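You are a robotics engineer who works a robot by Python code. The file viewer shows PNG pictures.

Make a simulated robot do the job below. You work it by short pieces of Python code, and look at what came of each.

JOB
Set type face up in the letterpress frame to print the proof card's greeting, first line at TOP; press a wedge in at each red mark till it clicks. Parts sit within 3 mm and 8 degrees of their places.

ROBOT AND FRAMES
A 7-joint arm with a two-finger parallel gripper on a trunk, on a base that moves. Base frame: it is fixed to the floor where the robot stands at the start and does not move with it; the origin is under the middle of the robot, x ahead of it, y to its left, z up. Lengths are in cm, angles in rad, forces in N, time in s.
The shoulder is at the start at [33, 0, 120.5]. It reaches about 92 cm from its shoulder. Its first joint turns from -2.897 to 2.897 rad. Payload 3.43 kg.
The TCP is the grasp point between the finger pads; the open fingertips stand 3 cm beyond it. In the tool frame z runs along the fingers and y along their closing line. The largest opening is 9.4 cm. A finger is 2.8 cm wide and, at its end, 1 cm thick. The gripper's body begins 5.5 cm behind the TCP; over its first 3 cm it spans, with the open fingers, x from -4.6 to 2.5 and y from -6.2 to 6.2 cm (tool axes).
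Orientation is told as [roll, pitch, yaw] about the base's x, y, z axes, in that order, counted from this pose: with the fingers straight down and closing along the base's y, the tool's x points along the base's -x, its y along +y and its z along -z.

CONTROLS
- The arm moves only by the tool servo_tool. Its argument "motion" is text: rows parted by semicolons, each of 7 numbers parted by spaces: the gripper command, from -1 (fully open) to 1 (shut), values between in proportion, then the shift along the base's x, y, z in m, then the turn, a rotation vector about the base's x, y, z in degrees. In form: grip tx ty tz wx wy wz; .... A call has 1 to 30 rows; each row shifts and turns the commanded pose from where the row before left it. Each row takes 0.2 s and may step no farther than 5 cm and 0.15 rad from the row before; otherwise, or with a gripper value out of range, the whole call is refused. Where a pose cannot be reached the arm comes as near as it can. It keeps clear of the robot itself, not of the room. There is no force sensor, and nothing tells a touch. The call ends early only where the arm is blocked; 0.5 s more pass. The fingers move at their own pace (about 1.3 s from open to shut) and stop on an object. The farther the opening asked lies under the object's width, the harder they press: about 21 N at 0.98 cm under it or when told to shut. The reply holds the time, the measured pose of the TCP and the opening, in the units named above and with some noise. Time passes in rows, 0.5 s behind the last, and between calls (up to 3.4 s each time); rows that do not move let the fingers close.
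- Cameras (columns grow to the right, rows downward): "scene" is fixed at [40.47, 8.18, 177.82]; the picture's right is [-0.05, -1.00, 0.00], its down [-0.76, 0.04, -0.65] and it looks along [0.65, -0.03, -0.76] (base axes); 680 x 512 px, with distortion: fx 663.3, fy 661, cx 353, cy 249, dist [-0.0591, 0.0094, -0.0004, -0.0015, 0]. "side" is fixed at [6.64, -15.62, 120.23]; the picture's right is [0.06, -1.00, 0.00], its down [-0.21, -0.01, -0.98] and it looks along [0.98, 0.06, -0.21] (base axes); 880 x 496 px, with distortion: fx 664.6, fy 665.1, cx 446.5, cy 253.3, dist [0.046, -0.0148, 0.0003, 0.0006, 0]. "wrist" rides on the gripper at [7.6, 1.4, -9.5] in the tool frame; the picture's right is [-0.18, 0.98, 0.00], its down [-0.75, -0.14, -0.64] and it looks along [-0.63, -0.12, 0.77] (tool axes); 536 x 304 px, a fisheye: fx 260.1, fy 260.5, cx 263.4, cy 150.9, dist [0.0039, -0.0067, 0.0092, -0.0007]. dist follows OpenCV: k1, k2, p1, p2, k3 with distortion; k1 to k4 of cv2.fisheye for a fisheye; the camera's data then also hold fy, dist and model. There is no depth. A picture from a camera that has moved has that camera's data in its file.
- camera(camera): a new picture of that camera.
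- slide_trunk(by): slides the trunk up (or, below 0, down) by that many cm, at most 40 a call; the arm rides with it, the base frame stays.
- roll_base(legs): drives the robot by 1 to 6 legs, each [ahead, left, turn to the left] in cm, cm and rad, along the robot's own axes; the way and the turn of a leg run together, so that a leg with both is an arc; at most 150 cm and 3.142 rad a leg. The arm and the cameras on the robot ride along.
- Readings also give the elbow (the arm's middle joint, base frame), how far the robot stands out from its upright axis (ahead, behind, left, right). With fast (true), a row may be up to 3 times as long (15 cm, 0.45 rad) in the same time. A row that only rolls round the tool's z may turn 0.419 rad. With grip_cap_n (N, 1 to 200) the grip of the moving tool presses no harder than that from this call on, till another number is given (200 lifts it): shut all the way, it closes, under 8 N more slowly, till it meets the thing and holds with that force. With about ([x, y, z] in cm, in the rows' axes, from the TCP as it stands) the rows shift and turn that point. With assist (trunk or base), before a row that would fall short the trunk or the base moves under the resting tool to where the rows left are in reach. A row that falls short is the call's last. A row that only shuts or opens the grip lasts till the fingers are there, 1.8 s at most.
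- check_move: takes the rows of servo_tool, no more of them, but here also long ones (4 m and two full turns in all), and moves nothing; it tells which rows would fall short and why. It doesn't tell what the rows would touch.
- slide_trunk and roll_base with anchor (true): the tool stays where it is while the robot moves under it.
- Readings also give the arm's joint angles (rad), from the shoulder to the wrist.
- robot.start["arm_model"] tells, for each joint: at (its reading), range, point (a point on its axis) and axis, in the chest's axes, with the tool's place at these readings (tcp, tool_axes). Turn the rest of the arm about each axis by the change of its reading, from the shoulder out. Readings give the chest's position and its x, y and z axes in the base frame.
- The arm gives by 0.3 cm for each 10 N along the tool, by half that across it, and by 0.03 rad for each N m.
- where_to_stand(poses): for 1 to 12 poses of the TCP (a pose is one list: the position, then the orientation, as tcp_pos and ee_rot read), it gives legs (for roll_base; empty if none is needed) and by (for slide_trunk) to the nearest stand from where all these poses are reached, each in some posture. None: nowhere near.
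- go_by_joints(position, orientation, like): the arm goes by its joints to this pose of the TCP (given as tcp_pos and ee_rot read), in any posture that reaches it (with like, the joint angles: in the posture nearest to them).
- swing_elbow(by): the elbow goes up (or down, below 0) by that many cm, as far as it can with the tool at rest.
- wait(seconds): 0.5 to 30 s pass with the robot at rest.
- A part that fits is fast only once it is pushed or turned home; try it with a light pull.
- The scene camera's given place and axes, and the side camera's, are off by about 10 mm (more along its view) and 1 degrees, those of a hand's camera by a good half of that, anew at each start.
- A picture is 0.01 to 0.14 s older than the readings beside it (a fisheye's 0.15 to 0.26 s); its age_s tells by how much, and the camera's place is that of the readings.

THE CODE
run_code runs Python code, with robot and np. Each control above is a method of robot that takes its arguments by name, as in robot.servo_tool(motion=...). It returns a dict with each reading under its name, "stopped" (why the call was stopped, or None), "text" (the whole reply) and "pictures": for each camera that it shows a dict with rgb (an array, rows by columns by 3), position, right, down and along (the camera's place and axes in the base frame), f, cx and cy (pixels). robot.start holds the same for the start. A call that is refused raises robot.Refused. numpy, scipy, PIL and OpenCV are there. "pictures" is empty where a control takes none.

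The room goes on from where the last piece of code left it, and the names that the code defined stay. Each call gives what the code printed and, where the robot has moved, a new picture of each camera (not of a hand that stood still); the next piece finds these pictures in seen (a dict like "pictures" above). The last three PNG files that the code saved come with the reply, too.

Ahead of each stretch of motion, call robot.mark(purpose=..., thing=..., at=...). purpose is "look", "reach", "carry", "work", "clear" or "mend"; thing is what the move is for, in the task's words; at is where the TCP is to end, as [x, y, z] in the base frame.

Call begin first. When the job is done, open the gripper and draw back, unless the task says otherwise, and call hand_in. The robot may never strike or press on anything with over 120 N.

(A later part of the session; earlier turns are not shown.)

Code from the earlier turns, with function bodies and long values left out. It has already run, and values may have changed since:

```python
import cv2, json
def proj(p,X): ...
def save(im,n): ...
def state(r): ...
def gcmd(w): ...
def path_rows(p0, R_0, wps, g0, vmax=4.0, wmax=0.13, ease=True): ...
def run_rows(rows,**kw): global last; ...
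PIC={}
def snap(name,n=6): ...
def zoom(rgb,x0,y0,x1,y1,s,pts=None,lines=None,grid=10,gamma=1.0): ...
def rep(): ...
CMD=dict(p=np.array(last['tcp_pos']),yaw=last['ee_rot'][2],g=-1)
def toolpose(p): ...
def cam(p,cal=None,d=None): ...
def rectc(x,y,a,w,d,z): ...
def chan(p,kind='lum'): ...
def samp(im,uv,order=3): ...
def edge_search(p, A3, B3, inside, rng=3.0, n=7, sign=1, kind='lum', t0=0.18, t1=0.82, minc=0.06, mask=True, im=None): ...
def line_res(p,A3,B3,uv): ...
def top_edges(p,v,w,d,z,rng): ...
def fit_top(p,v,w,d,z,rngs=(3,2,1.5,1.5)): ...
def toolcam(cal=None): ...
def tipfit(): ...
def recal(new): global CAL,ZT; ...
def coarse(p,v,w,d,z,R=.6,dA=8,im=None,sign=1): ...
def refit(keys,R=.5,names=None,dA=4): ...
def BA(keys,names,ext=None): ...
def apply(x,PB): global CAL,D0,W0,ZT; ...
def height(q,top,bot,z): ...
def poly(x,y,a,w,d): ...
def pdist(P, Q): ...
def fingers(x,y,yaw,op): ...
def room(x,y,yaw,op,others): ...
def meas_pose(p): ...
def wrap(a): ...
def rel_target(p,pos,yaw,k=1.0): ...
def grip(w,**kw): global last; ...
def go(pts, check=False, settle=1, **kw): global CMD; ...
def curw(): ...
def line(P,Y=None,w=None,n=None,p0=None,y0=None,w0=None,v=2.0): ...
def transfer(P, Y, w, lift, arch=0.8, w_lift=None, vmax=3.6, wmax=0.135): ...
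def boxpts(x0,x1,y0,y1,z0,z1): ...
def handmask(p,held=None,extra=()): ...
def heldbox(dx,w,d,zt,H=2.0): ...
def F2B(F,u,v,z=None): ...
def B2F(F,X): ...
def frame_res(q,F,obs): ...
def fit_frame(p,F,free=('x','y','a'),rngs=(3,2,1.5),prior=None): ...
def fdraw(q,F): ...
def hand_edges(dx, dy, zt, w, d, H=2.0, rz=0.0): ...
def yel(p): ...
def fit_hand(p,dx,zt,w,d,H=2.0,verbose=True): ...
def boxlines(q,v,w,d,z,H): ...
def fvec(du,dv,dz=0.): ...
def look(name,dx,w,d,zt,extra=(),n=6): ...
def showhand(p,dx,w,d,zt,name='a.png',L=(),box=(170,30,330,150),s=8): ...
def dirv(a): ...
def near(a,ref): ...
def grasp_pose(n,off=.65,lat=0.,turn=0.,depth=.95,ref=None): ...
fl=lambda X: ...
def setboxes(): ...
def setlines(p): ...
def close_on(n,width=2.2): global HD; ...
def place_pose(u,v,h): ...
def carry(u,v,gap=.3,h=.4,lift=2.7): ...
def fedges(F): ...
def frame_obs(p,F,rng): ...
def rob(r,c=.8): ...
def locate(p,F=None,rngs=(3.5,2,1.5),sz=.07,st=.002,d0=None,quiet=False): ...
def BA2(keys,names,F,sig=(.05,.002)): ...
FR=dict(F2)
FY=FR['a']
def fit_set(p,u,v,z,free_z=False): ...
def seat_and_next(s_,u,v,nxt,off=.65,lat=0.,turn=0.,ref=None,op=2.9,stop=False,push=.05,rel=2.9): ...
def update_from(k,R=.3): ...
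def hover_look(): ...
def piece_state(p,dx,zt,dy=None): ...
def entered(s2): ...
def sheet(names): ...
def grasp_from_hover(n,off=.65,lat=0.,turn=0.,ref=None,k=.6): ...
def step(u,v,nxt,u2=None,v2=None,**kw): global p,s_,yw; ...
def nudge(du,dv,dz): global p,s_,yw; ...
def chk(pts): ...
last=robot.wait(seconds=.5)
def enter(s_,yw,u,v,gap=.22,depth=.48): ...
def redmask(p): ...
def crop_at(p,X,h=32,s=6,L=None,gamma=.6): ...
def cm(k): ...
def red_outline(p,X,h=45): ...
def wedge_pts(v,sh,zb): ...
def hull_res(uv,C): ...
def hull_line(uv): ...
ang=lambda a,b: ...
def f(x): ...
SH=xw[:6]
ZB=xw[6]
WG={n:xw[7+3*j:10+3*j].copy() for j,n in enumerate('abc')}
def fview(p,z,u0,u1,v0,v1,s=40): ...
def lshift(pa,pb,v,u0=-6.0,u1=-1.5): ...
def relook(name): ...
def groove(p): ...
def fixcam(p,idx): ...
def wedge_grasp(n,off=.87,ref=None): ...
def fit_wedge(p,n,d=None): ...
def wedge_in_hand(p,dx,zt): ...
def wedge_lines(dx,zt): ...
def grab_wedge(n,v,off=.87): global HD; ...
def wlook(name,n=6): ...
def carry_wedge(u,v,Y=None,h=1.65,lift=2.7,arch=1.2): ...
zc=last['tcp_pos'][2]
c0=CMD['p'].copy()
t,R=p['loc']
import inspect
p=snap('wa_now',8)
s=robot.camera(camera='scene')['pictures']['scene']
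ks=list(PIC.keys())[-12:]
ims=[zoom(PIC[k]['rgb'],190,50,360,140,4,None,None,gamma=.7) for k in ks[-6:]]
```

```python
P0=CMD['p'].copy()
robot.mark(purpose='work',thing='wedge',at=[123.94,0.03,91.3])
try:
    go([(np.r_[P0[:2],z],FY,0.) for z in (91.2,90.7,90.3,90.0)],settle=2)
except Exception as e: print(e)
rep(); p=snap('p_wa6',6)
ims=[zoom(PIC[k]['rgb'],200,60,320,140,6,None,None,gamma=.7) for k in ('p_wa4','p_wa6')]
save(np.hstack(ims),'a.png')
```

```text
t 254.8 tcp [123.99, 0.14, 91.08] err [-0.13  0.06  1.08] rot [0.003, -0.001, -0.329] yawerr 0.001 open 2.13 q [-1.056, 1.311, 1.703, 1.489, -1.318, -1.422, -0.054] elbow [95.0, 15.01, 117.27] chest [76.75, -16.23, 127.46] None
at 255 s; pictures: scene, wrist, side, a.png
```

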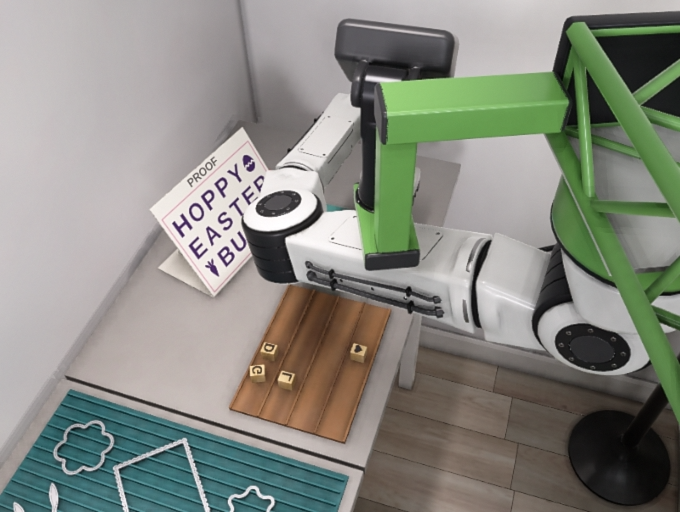

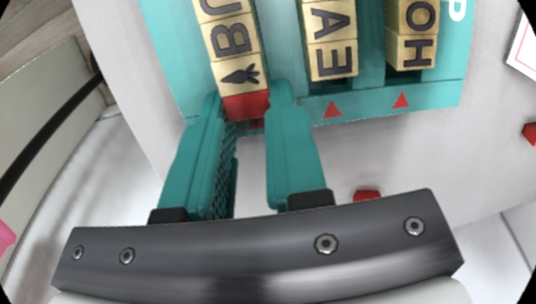

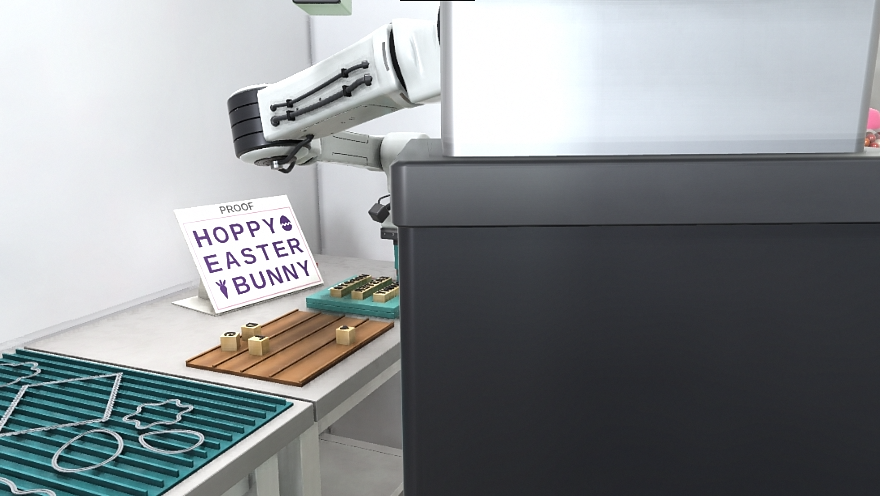

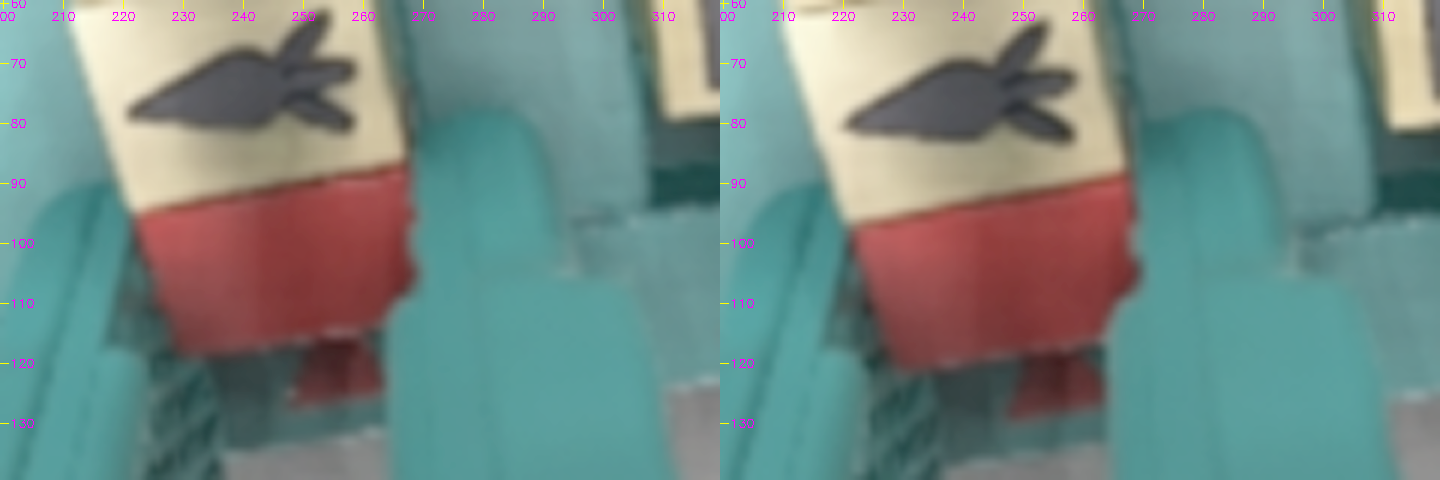

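```python
robot.mark(purpose='work',thing='wedge',at=[123.99,0.1,91.2])
go([(np.r_[P0[:2],z],FY,0.) for z in (90.6,91.1,91.3,91.45)],settle=2)
rep(); p=snap('p_wa7',6)
ims=[zoom(PIC[k]['rgb'],200,60,320,140,6,None,None,gamma=.7) for k in ('p_wa6','p_wa7')]
save(np.hstack(ims),'a.png')
```

```text
t 256.1 tcp [124.01, 0.01, 91.47] err [-0.11 -0.07  0.02] rot [0.001, -0.003, -0.329] yawerr 0.001 open 2.09 q [-1.061, 1.312, 1.696, 1.499, -1.319, -1.429, -0.058] elbow [94.79, 14.98, 117.43] chest [76.84, -16.14, 127.5] None
at 256 s; pictures: scene, wrist, side, a.png
```

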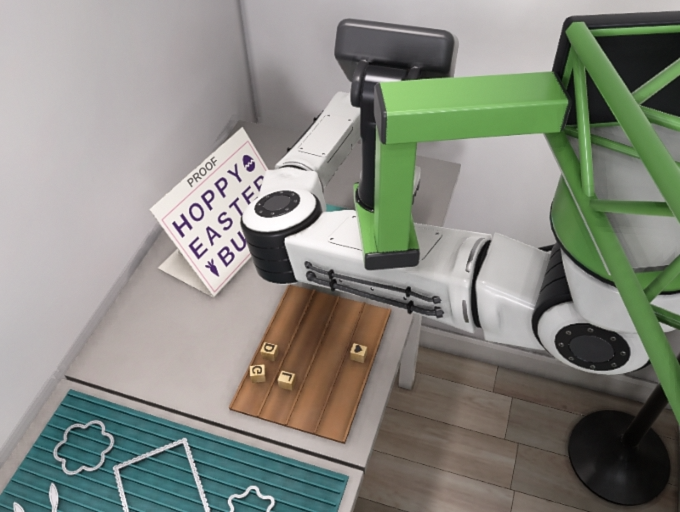

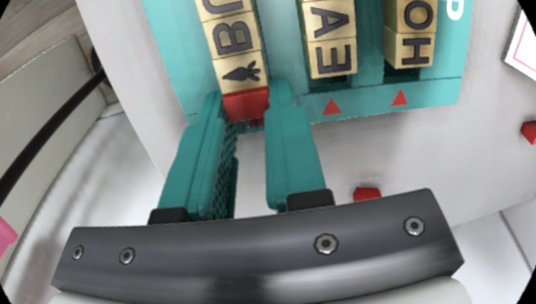

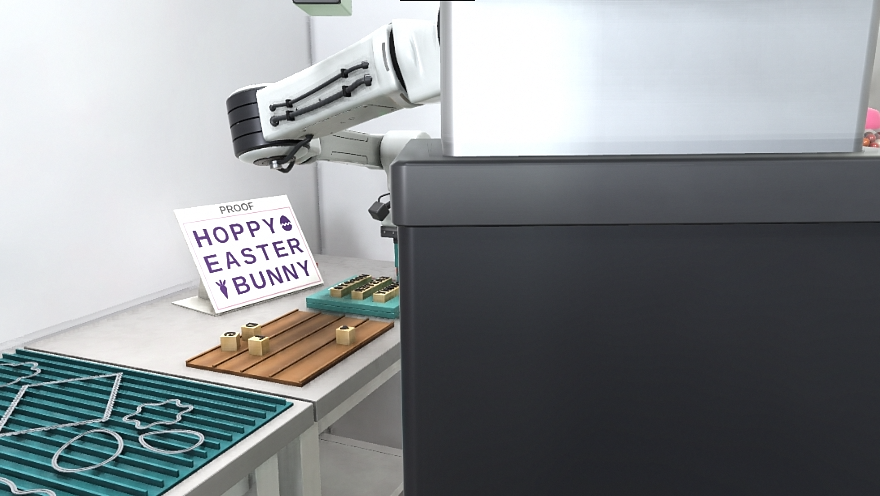

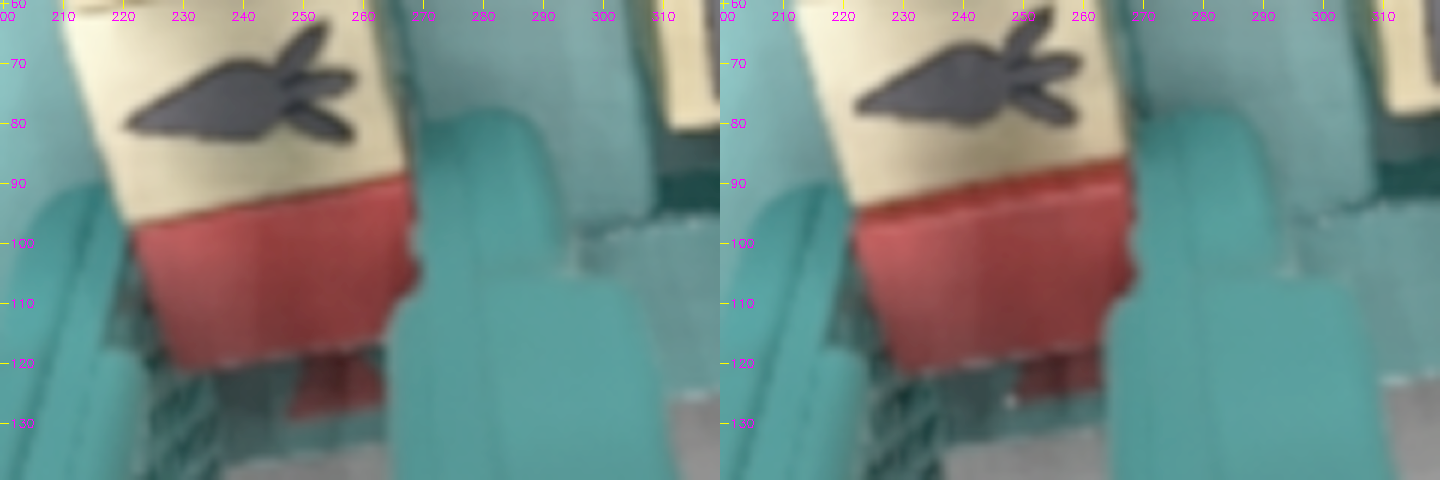

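```python
print(list(PIC.keys()))
print(WG, SH, ZB)
def crop(p,X,r=22,s=8,gamma=.7):
    q=cam(p); c=proj(q,np.array([X]))[0]; x,y=int(c[0]),int(c[1]); H,W=p['rgb'].shape[:2]
    if not(r<=x<W-r and r<=y<H-r): return None
    return zoom(p['rgb'],x-r,y-r,x+r,y+r,s,grid=0,gamma=gamma)
for n in 'abc':
    out=[]
    for k,p in PIC.items():
        try:
            X=np.r_[WG[n][:2],87.2]; q=cam(p); d=np.linalg.norm(q['position']-X); c=proj(q,np.array([X]))[0]
            if 15<c[0]<520 and 15<c[1]<200: out.append((round(d,1),k,np.round(c).tolist()))
        except Exception as e: pass
    print(n,sorted(out)[:14])
```

```text
['s0', 's1', 's2', 's3', 'h_egg', 'g_egg0', 'g_egg1', 'g_egg2', 'p_egg0', 'p_egg1', 'p_egg2', 'r_egg', 'h_Y1', 'g_Y1', 'p_Y1', 'e_Y1', 'r_Y1', 'g_P2', 'p_P2', 'e_P2', 'r_P2', 'h_P1', 'g_P1', 'p_P1', 'e_P1', 'r_P1', 'g_O', 'p_O', 'e_O', 'r_O', 'g_H', 'p_H', 'e_H', 'r_H', 'h_R', 'g_R', 'p_R', 'e_R', 'r_R', 'g_E1', 'p_E1', 'e_E1', 'r_E1', 'g_T', 'p_T', 'e_T', 'n_T', 'r_T', 'g_S', 'p_S', 'e_S', 'r_S', 'g_A', 'p_A', 'e_A', 'r_A', 'h_E2', 'g_E2', 'p_E2', 'e_E2', 'r_E2', 'g_Y2', 'p_Y2', 'e_Y2', 'r_Y2', 'g_N2', 'p_N2', 'e_N2', 'r_N2', 'g_N1', 'p_N1', 'e_N1', 'e2_N1', 'r_N1', 'g_U', 'p_U', 'e_U', 'r_U', 'h_B', 'g_B', 'p_B', 'e_B', 'r_B', 'g_car', 'p_car', 'e_car', 'r_car', 'push0', 'push1', 'push2', 'push3', 'push4', 'h_wa', 'g_wa', 'p_wa', 'p_wa2', 'p_wa3', 'p_wa4', 'p_wa5', 'wa_now', 'p_wa6', 'p_wa7']
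{'a': array([103.92,  24.38,  -0.93]), 'b': array([137.38,   3.5 ,   2.51]), 'c': array([139.03,  22.76,  -0.37])} [1.34 2.12 2.13 0.39 0.42 0.48] 86.17588735706488
a [(np.float64(13.3), 'g_wa', [248.0, 95.0]), (np.float64(13.6), 'g_E2', [346.0, 39.0]), (np.float64(14.8), 'g_E1', [362.0, 90.0]), (np.float64(15.8), 'h_wa', [255.0, 70.0]), (np.float64(15.9), 'h_E2', [337.0, 28.0]), (np.float64(16.0), 'g_egg0', [438.0, 49.0]), (np.float64(16.0), 'g_egg1', [439.0, 49.0]), (np.float64(16.0), 'g_egg2', [439.0, 49.0]), (np.float64(18.1), 'g_N2', [362.0, 160.0]), (np.float64(18.7), 'g_N1', [412.0, 142.0]), (np.float64(19.4), 'g_T', [484.0, 72.0]), (np.float64(19.7), 'h_egg', [403.0, 33.0]), (np.float64(21.1), 'g_S', [465.0, 133.0]), (np.float64(22.9), 'g_R', [29.0, 120.0])]
b [(np.float64(23.8), 'p_wa2', [365.0, 195.0]), (np.float64(24.5), 'p_wa', [362.0, 184.0]), (np.float64(29.0), 'p_egg2', [17.0, 149.0]), (np.float64(29.2), 'p_egg1', [22.0, 142.0]), (np.float64(29.3), 'p_egg0', [30.0, 138.0])]
c [(np.float64(26.3), 'e_H', [470.0, 157.0]), (np.float64(26.3), 'r_H', [471.0, 163.0]), (np.float64(26.6), 'p_H', [467.0, 148.0]), (np.float64(27.0), 'r_O', [467.0, 177.0]), (np.float64(27.3), 'e_O', [464.0, 172.0]), (np.float64(27.4), 'p_O', [464.0, 164.0]), (np.float64(28.2), 'r_P1', [462.0, 188.0]), (np.float64(28.4), 'e_P1', [459.0, 183.0]), (np.float64(28.6), 'p_P1', [456.0, 178.0]), (np.float64(28.8), 'e_E2', [501.0, 152.0]), (np.float64(29.0), 'r_E2', [501.0, 154.0]), (np.float64(29.3), 'p_E2', [497.0, 145.0]), (np.float64(29.5), 'e_P2', [454.0, 197.0]), (np.float64(29.6), 'e_A', [497.0, 164.0])]
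at 256 s; pictures: none, as the robot has not moved
```

```python
def tile(L,nc):
    L=[x for x in L if x is not None]
    while len(L)%nc: L.append(np.zeros_like(L[0]))
    return np.vstack([np.hstack(L[i:i+nc]) for i in range(0,len(L),nc)])
def lab(im,k):
    if im is not None: cv2.putText(im,k,(5,20),0,.6,(0,0,0),2)
    return im
X=np.r_[WG['a'][:2],87.2]
L=[lab(crop(PIC[k],X,28,6),k) for k in ['g_wa','h_wa','g_E2','g_E1','h_E2','g_egg0','g_N2','g_N1','g_T','h_egg','g_S','g_R']]
save(tile(L,4),'a.png')
L=[lab(crop(PIC[k],np.r_[WG['b'][:2],87.2],16,10),k) for k in ['p_wa2','p_wa','p_egg2','p_egg0']]+[lab(crop(PIC[k],np.r_[WG['c'][:2],87.2],16,10),k) for k in ['e_H','p_H','e_O','e_E2']]
save(tile(L,4),'b.png')
out=[]
for k,p in PIC.items():
    X=F2B(FR,5.4,0,87.4); q=cam(p); d=np.linalg.norm(q['position']-X); c=proj(q,np.array([X]))[0]
    if 15<c[0]<520 and 15<c[1]<200: out.append((round(float(d),1),k,np.round(c).tolist()))
print(sorted(out)[:40])
robot.camera(camera='wrist');
```

```text
[(14.0, 'p_wa6', [325.0, 74.0]), (14.3, 'p_wa3', [326.0, 74.0]), (14.3, 'p_wa4', [326.0, 74.0]), (14.4, 'p_wa7', [326.0, 72.0]), (14.5, 'p_wa5', [327.0, 72.0]), (14.5, 'wa_now', [327.0, 72.0]), (15.1, 'p_wa2', [322.0, 67.0]), (15.3, 'r_car', [331.0, 103.0]), (15.4, 'e_car', [327.0, 98.0]), (15.5, 'e_E2', [255.0, 112.0]), (15.5, 'r_E2', [258.0, 117.0]), (15.8, 'r_A', [264.0, 141.0]), (16.0, 'e_A', [261.0, 133.0]), (16.1, 'p_E2', [257.0, 102.0]), (16.1, 'p_car', [323.0, 93.0]), (16.2, 'e_B', [328.0, 123.0]), (16.2, 'p_wa', [319.0, 58.0]), (16.2, 'r_B', [331.0, 132.0]), (16.5, 'r_H', [192.0, 130.0]), (16.6, 'e_H', [192.0, 121.0]), (16.7, 'p_A', [260.0, 122.0]), (16.7, 'p_B', [325.0, 115.0]), (17.1, 'r_O', [198.0, 152.0]), (17.2, 'e_S', [267.0, 156.0]), (17.2, 'p_H', [194.0, 113.0]),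 (17.2, 'r_S', [266.0, 159.0]), (17.5, 'e_O', [200.0, 145.0]), (17.5, 'p_S', [269.0, 145.0]), (17.6, 'e_U', [329.0, 142.0]), (17.6, 'r_U', [330.0, 150.0]), (17.7, 'p_O', [201.0, 135.0]), (18.0, 'p_U', [329.0, 134.0]), (18.0, 'r_egg', [71.0, 85.0]), (18.2, 'r_P1', [207.0, 171.0]), (18.3, 'p_egg2', [77.0, 81.0]), (18.4, 'r_T', [270.0, 177.0]), (18.5, 'e_P1', [208.0, 163.0]), (18.6, 'n_T', [270.0, 174.0]), (18.8, 'e2_N1', [330.0, 164.0]), (18.8, 'e_N1', [330.0, 165.0])]
at 256 s; pictures: a.png, b.png
```

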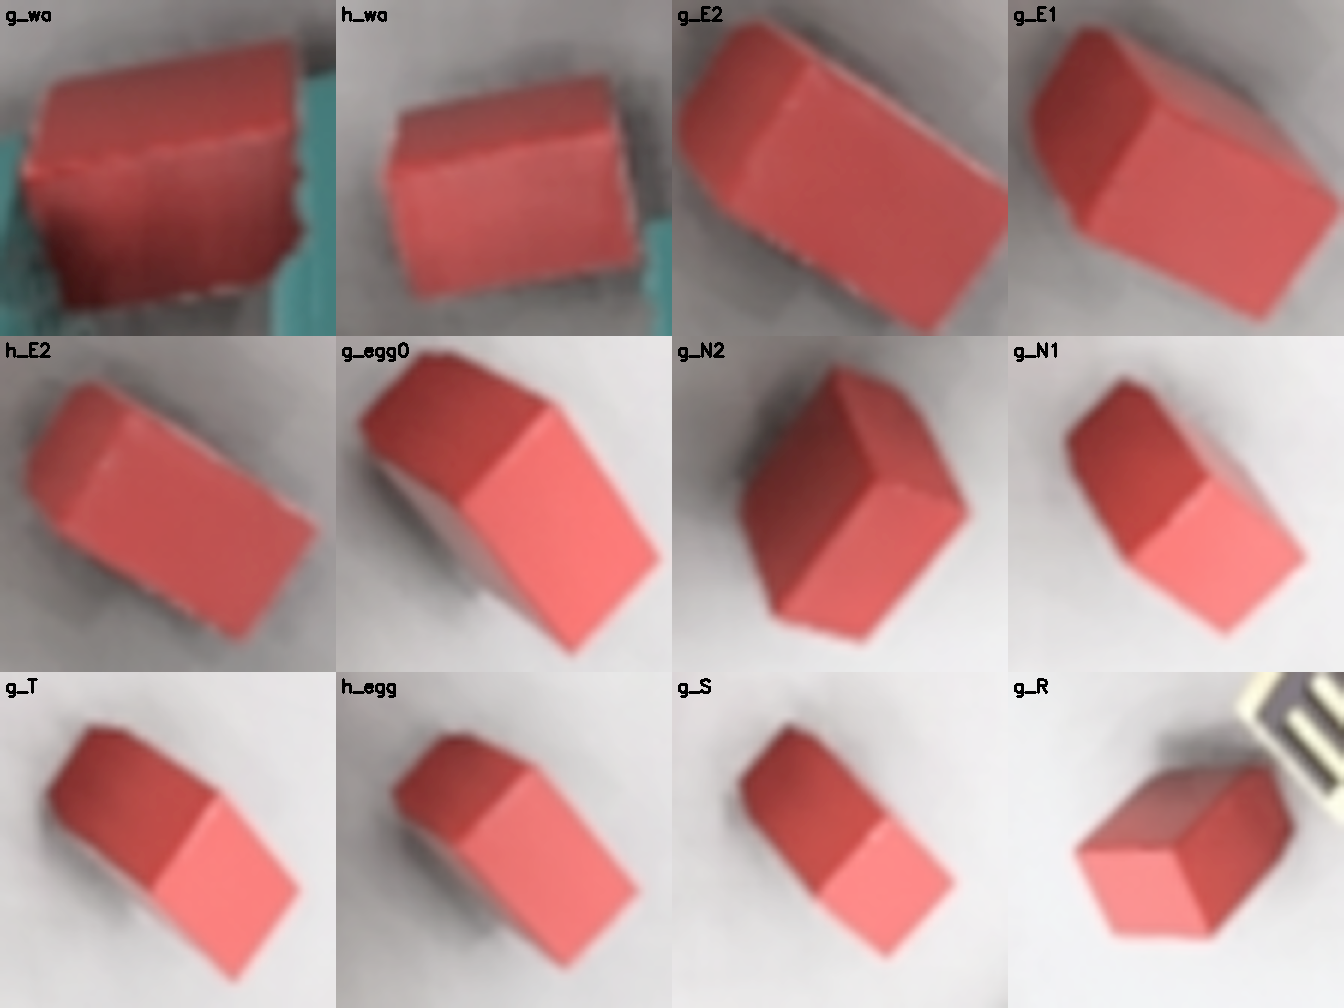

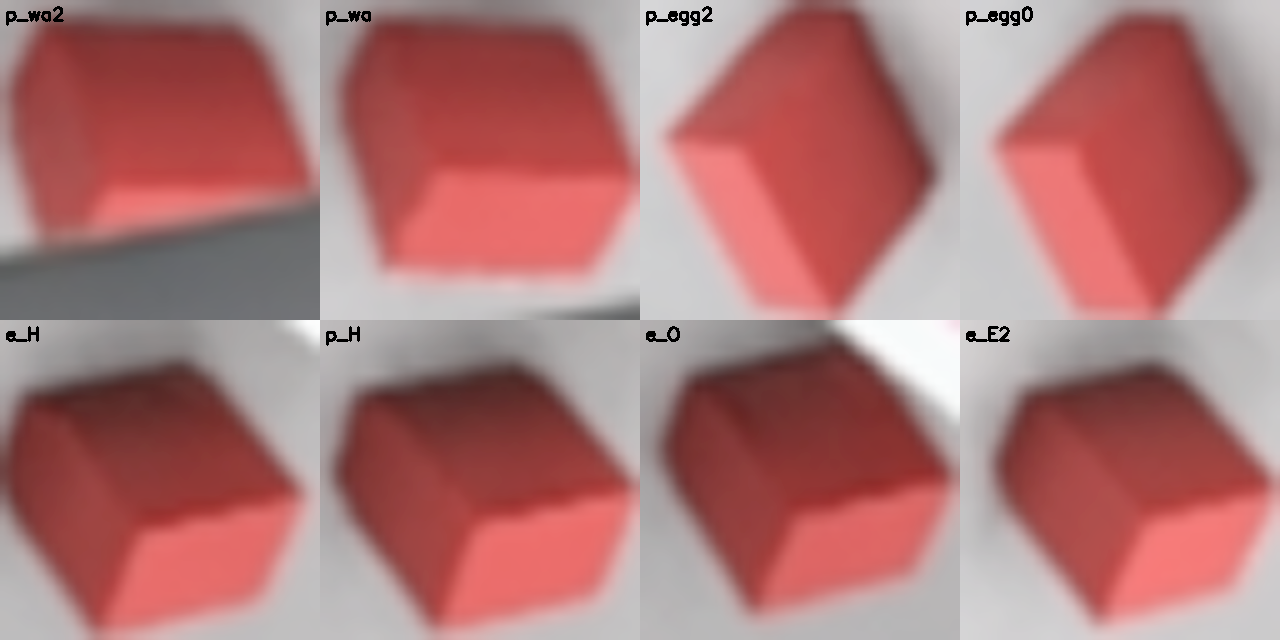

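```python
L=[]
for k,v in [('r_car',0),('e_B',-4.21),('e_U',-4.21),('e_A',0),('e_S',0),('p_H',-4.21),('p_O',-4.21),('p_egg2',4.21),('p_egg2',0),('p_egg2',-4.21),('r_E2',-4.21),('p_wa6',0)]:
    L.append(lab(crop(PIC[k],F2B(FR,5.4,v,87.6),34,5,gamma=.55),k+' %.0f'%v))
save(tile(L,4),'a.png')
robot.camera(camera='wrist');
```

```text
at 256 s; pictures: a.png
```

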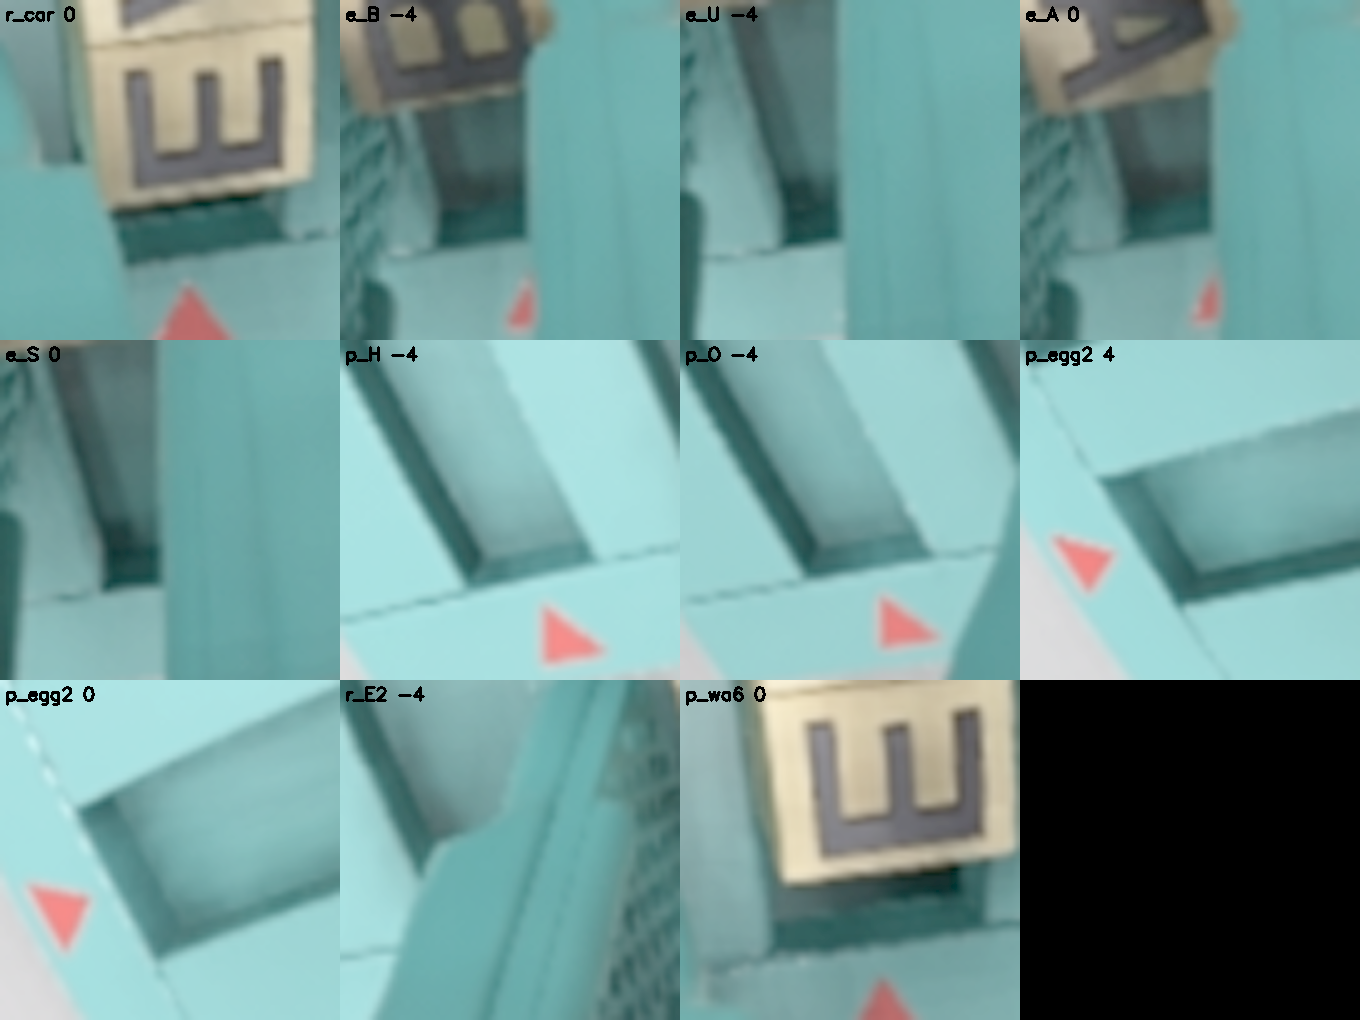

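```python
robot.mark(purpose='mend',thing='wedge',at=[124.0,0.01,91.47])
grip(2.7); rep(); p=snap('p_wa8',8)
ims=[zoom(PIC[k]['rgb'],200,60,320,140,6,None,None,gamma=.7) for k in ('p_wa4','p_wa6','p_wa7','p_wa8')]
save(tile(ims,2),'a.png')
```

```text
t 256.9 tcp [124.03, 0.02, 91.45] err [-0.09 -0.06  0.  ] rot [0.001, -0.003, -0.329] yawerr 0.001 open 2.69 q [-1.061, 1.312, 1.696, 1.497, -1.319, -1.429, -0.056] elbow [94.79, 14.98, 117.43] chest [76.84, -16.14, 127.5] None
at 257 s; pictures: scene, wrist, side, a.png
```

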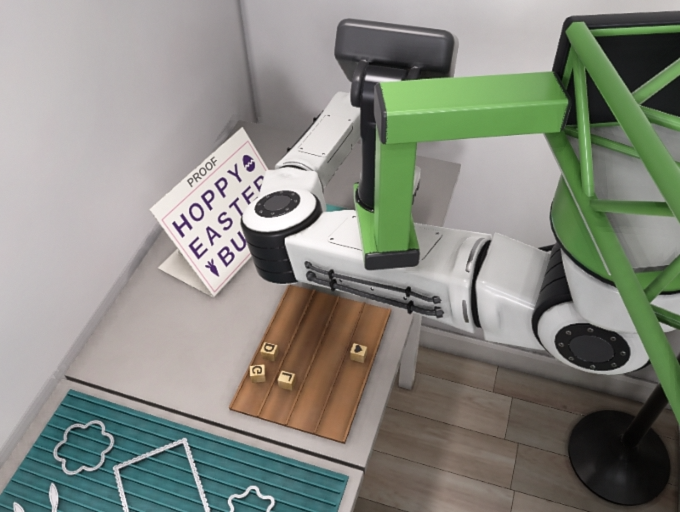

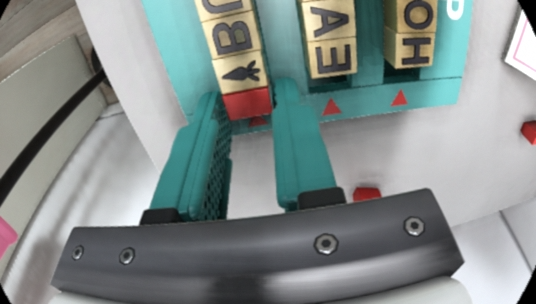

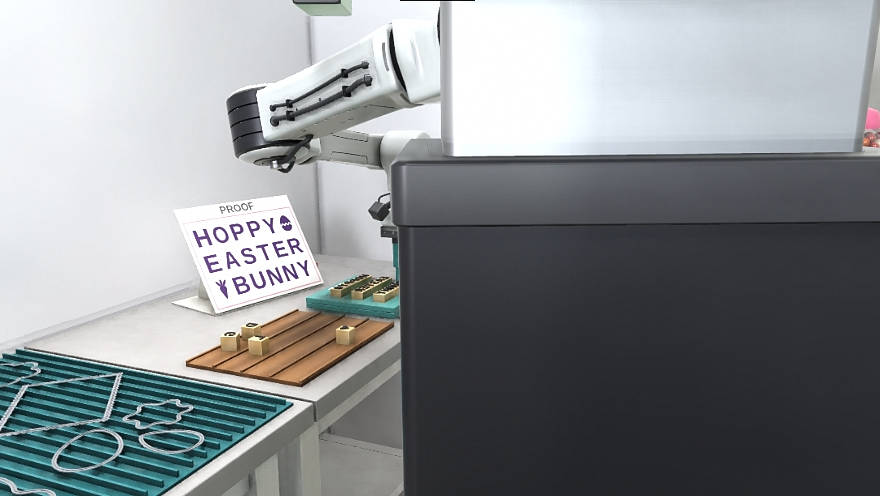

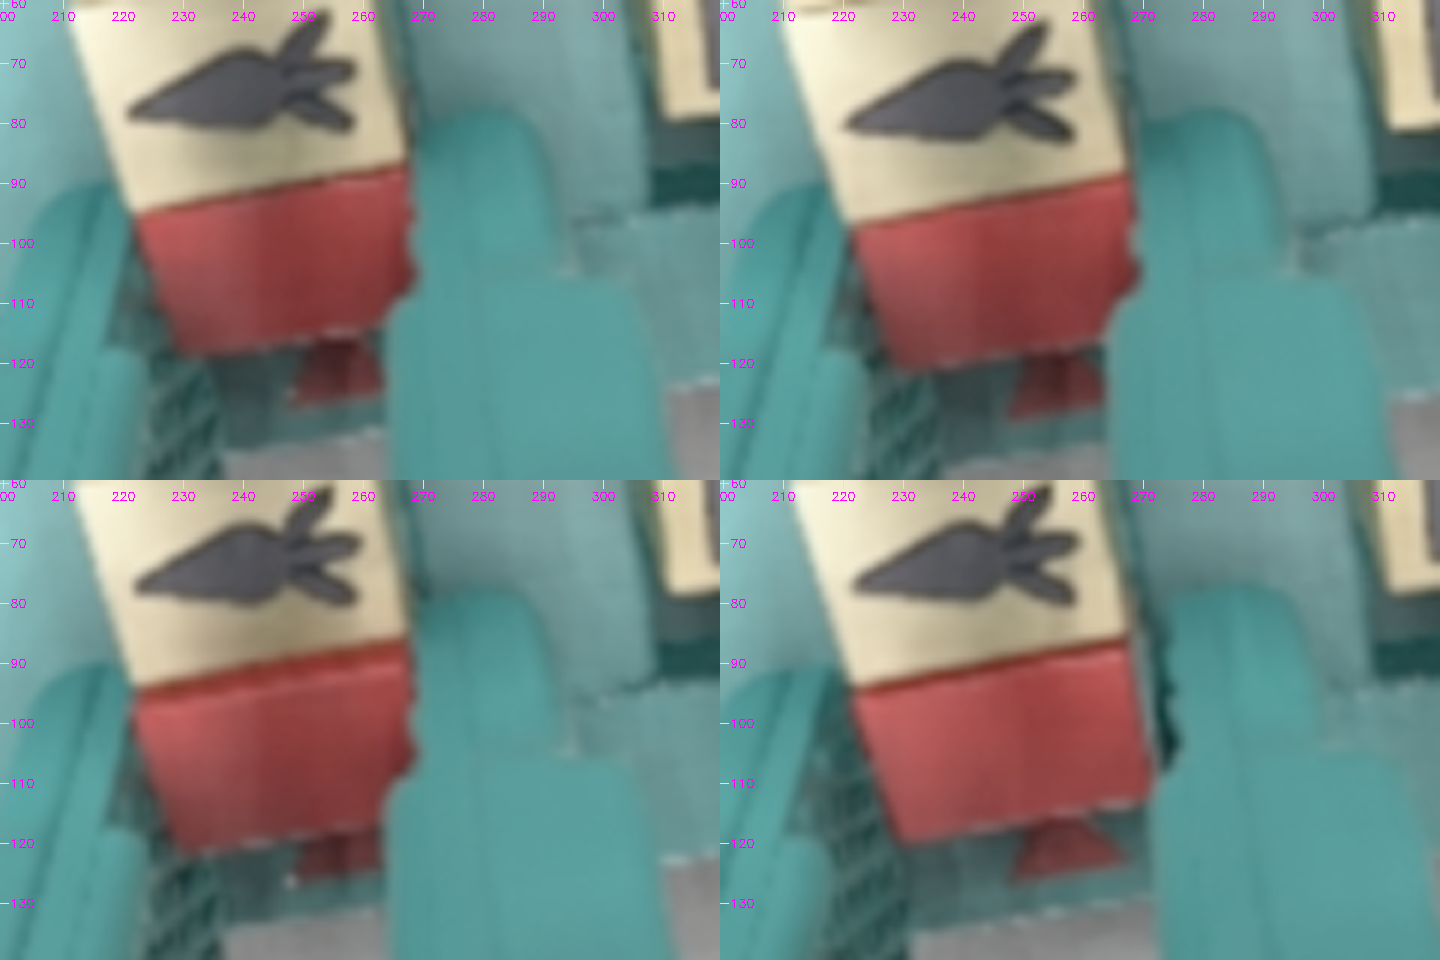

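```python
print([k for k in robot.camera(camera='wrist').keys()])
robot.mark(purpose='work',thing='wedge',at=[124.0,0.01,91.2])
grip(0.); rep(); snap('q0',4)
prof=[]
for i,z in enumerate((91.35,91.25,91.12,90.98,90.8)):
    go([(np.r_[P0[:2],z],FY,0.)],settle=0); snap('q%d'%(i+1),4)
    prof.append((z,*last['tcp_pos'])); print(prof[-1],'F %.1f'%((last['tcp_pos'][2]-z)/.03),last['opening'])
ims=[zoom(PIC['q%d'%k]['rgb'],200,60,320,140,4,None,None,gamma=.7) for k in range(6)]
save(tile(ims,3),'a.png')
```

```text
['stopped', 'text', 'taken', 'pictures']
t 257.7 tcp [123.94, 0.02, 91.51] err [-0.18 -0.06  0.06] rot [-0.001, -0.003, -0.329] yawerr 0.001 open 2.13 q [-1.063, 1.311, 1.698, 1.499, -1.319, -1.428, -0.056] elbow [94.58, 14.95, 117.8] chest [76.84, -16.13, 127.5] None
(91.35, 123.95, 0.02, 91.51) F 5.3 2.08
(91.25, 123.96, 0.01, 91.48) F 7.7 2.08
(91.12, 123.88, 0.02, 91.33) F 7.0 2.08
(90.98, 123.88, 0.02, 91.33) F 11.7 2.08
(90.8, 123.88, 0.02, 91.33) F 17.7 2.08
at 260 s; pictures: scene, wrist, side, a.png
```

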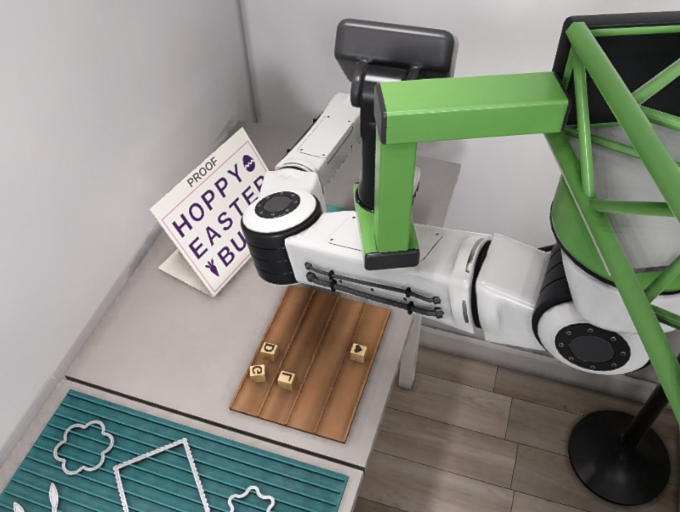

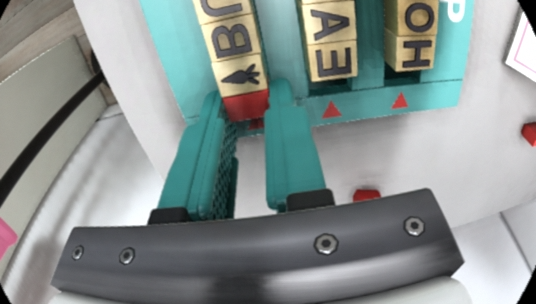

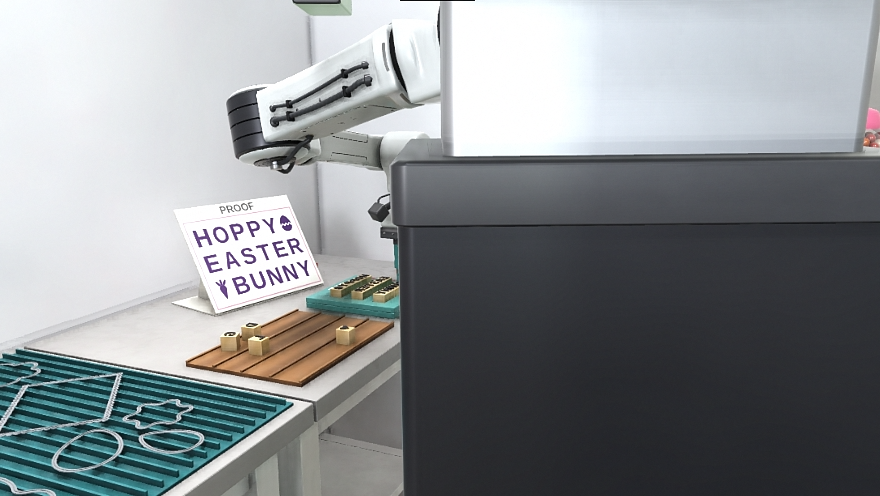

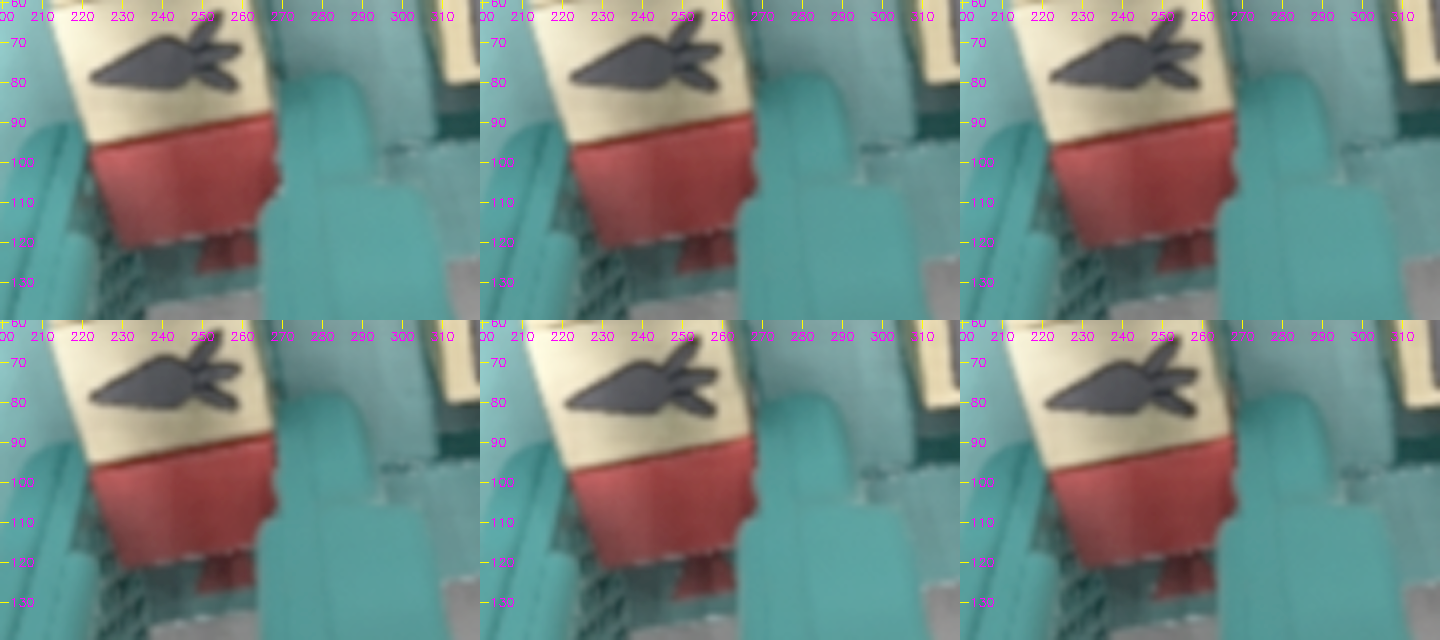

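```python
go([(np.r_[P0[:2],z],FY,0.) for z in (91.1,91.3)],settle=0); rep(); snap('q6',4)
go([(np.r_[P0[:2],z],FY,0.) for z in (91.3,91.3,91.3,91.45,91.6,91.75)],settle=1,grip_cap_n=1.5); rep(); snap('q7',6)
ims=[zoom(PIC[k]['rgb'],200,60,320,140,6,None,None,gamma=.7) for k in ('q1','q5','q6','q7')]
save(tile(ims,2),'a.png')
```

```text
t 260.3 tcp [123.87, 0.02, 91.34] err [-0.25 -0.06  0.04] rot [0.001, -0.001, -0.329] yawerr 0.001 open 2.08 q [-1.063, 1.309, 1.696, 1.497, -1.316, -1.429, -0.056] elbow [94.47, 15.14, 117.32] chest [76.84, -16.12, 127.48] None
t 261.9 tcp [123.95, 0.02, 91.74] err [-0.17 -0.06 -0.01] rot [0.005, 0.001, -0.327] yawerr 0.003 open 2.2 q [-1.058, 1.314, 1.691, 1.499, -1.318, -1.438, -0.061] elbow [94.9, 14.58, 117.79] chest [76.84, -16.13, 127.5] None
at 262 s; pictures: scene, wrist, side, a.png
```

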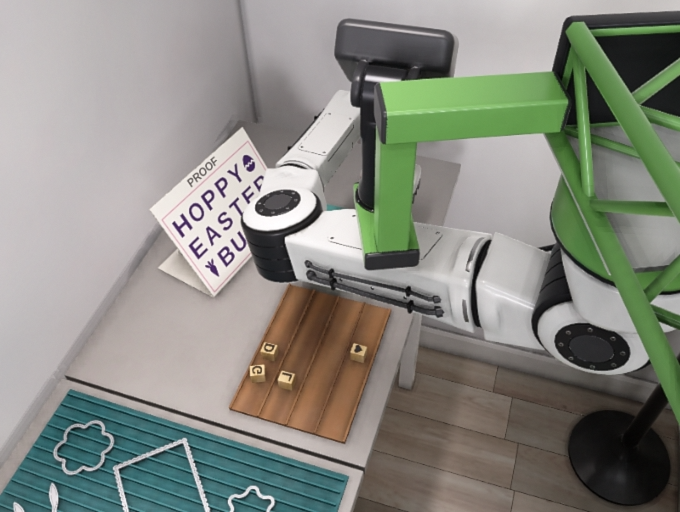

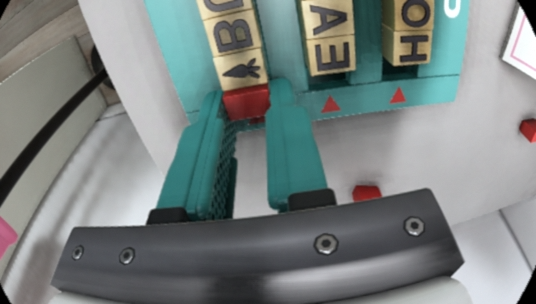

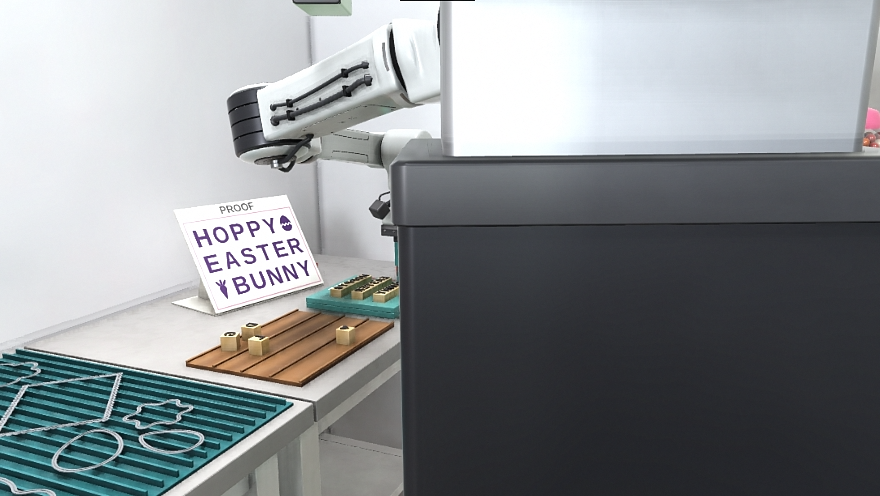

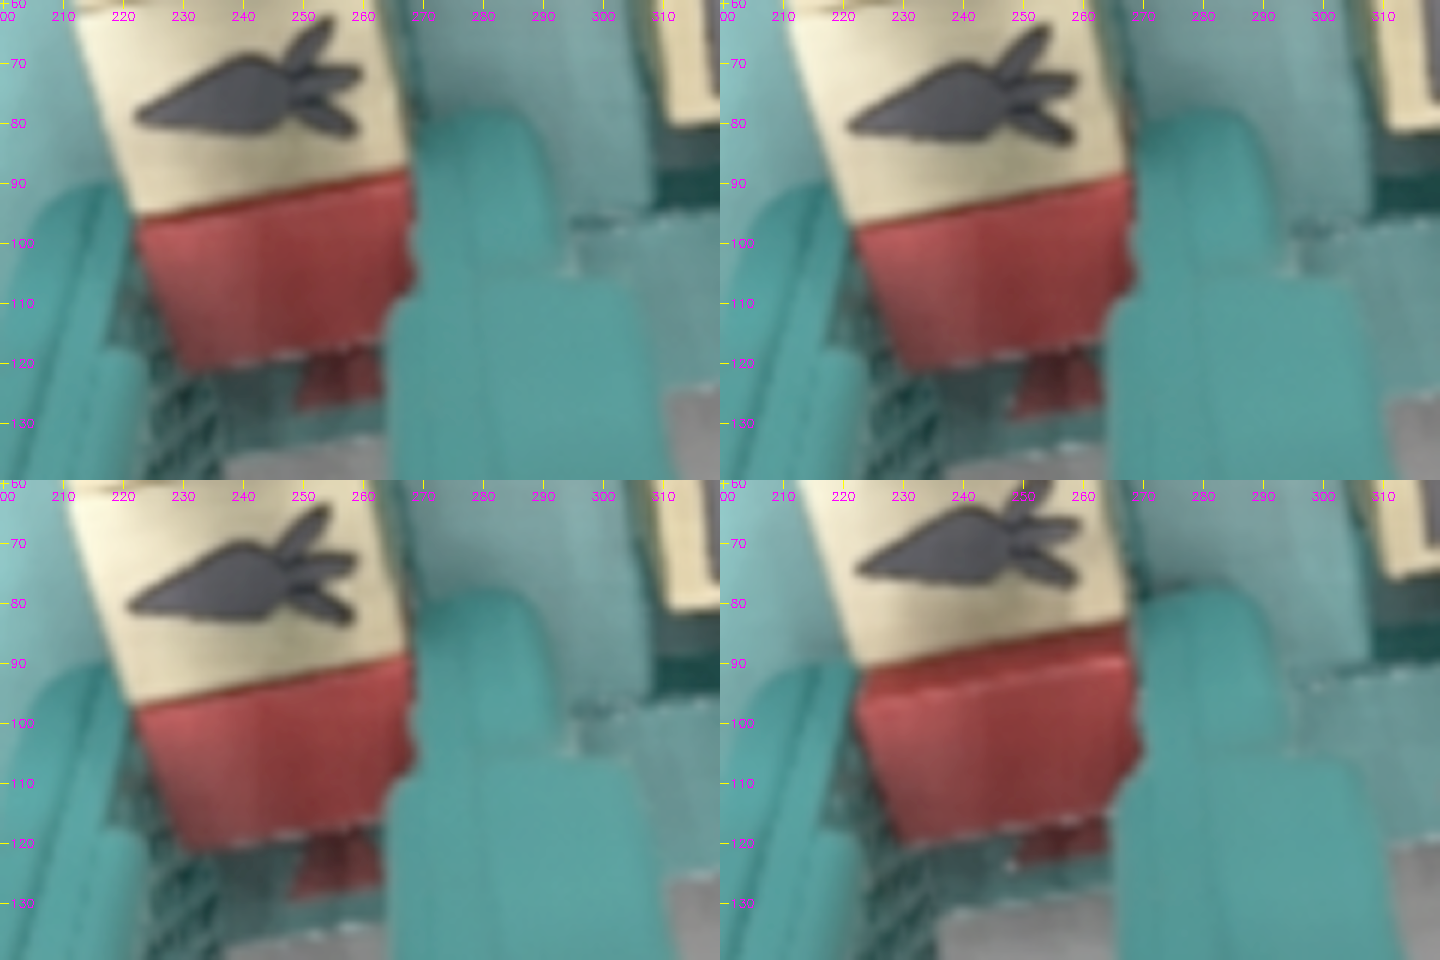

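```python
for k in ['p_egg0','p_egg1','p_egg2','r_egg','p_H','p_O','p_Y1','e_H']: print(k,'d' in PIC[k], PIC[k].get('d'))
p=PIC['p_egg2']; q=cam(p,None,p.get('d'))
Ls=[]
for d in (0,.7):
    for v in (4.21,0,-4.21):
        pts=[F2B(FR,u,vv,FR['z']-d) for u,vv in [(3,v-1.17),(6.233,v-1.17),(6.233,v+1.17),(3,v+1.17)]]
        Ls.append(proj(q,np.array(pts)))
save(zoom(p['rgb'],30,10,170,150,8,None,Ls,gamma=.8),'a.png')
save(p['rgb'],'b.png')
robot.camera(camera='wrist');
```

```text
p_egg0 True [-0.   -0.01  0.08  0.   -0.    0.  ]
p_egg1 True [-0.01  0.02  0.06  0.   -0.    0.  ]
p_egg2 True [ 0.    0.06  0.06  0.   -0.   -0.  ]
r_egg True [ 0.05  0.02  0.13  0.   -0.   -0.  ]
p_H True [ 0.03 -0.06 -0.03 -0.   -0.    0.  ]
p_O True [ 0.08 -0.01  0.03 -0.   -0.    0.  ]
p_Y1 True [ 0.06  0.02 -0.05 -0.   -0.    0.  ]
e_H True [-0.05  0.04  0.02  0.   -0.    0.  ]
at 262 s; pictures: a.png, b.png
```

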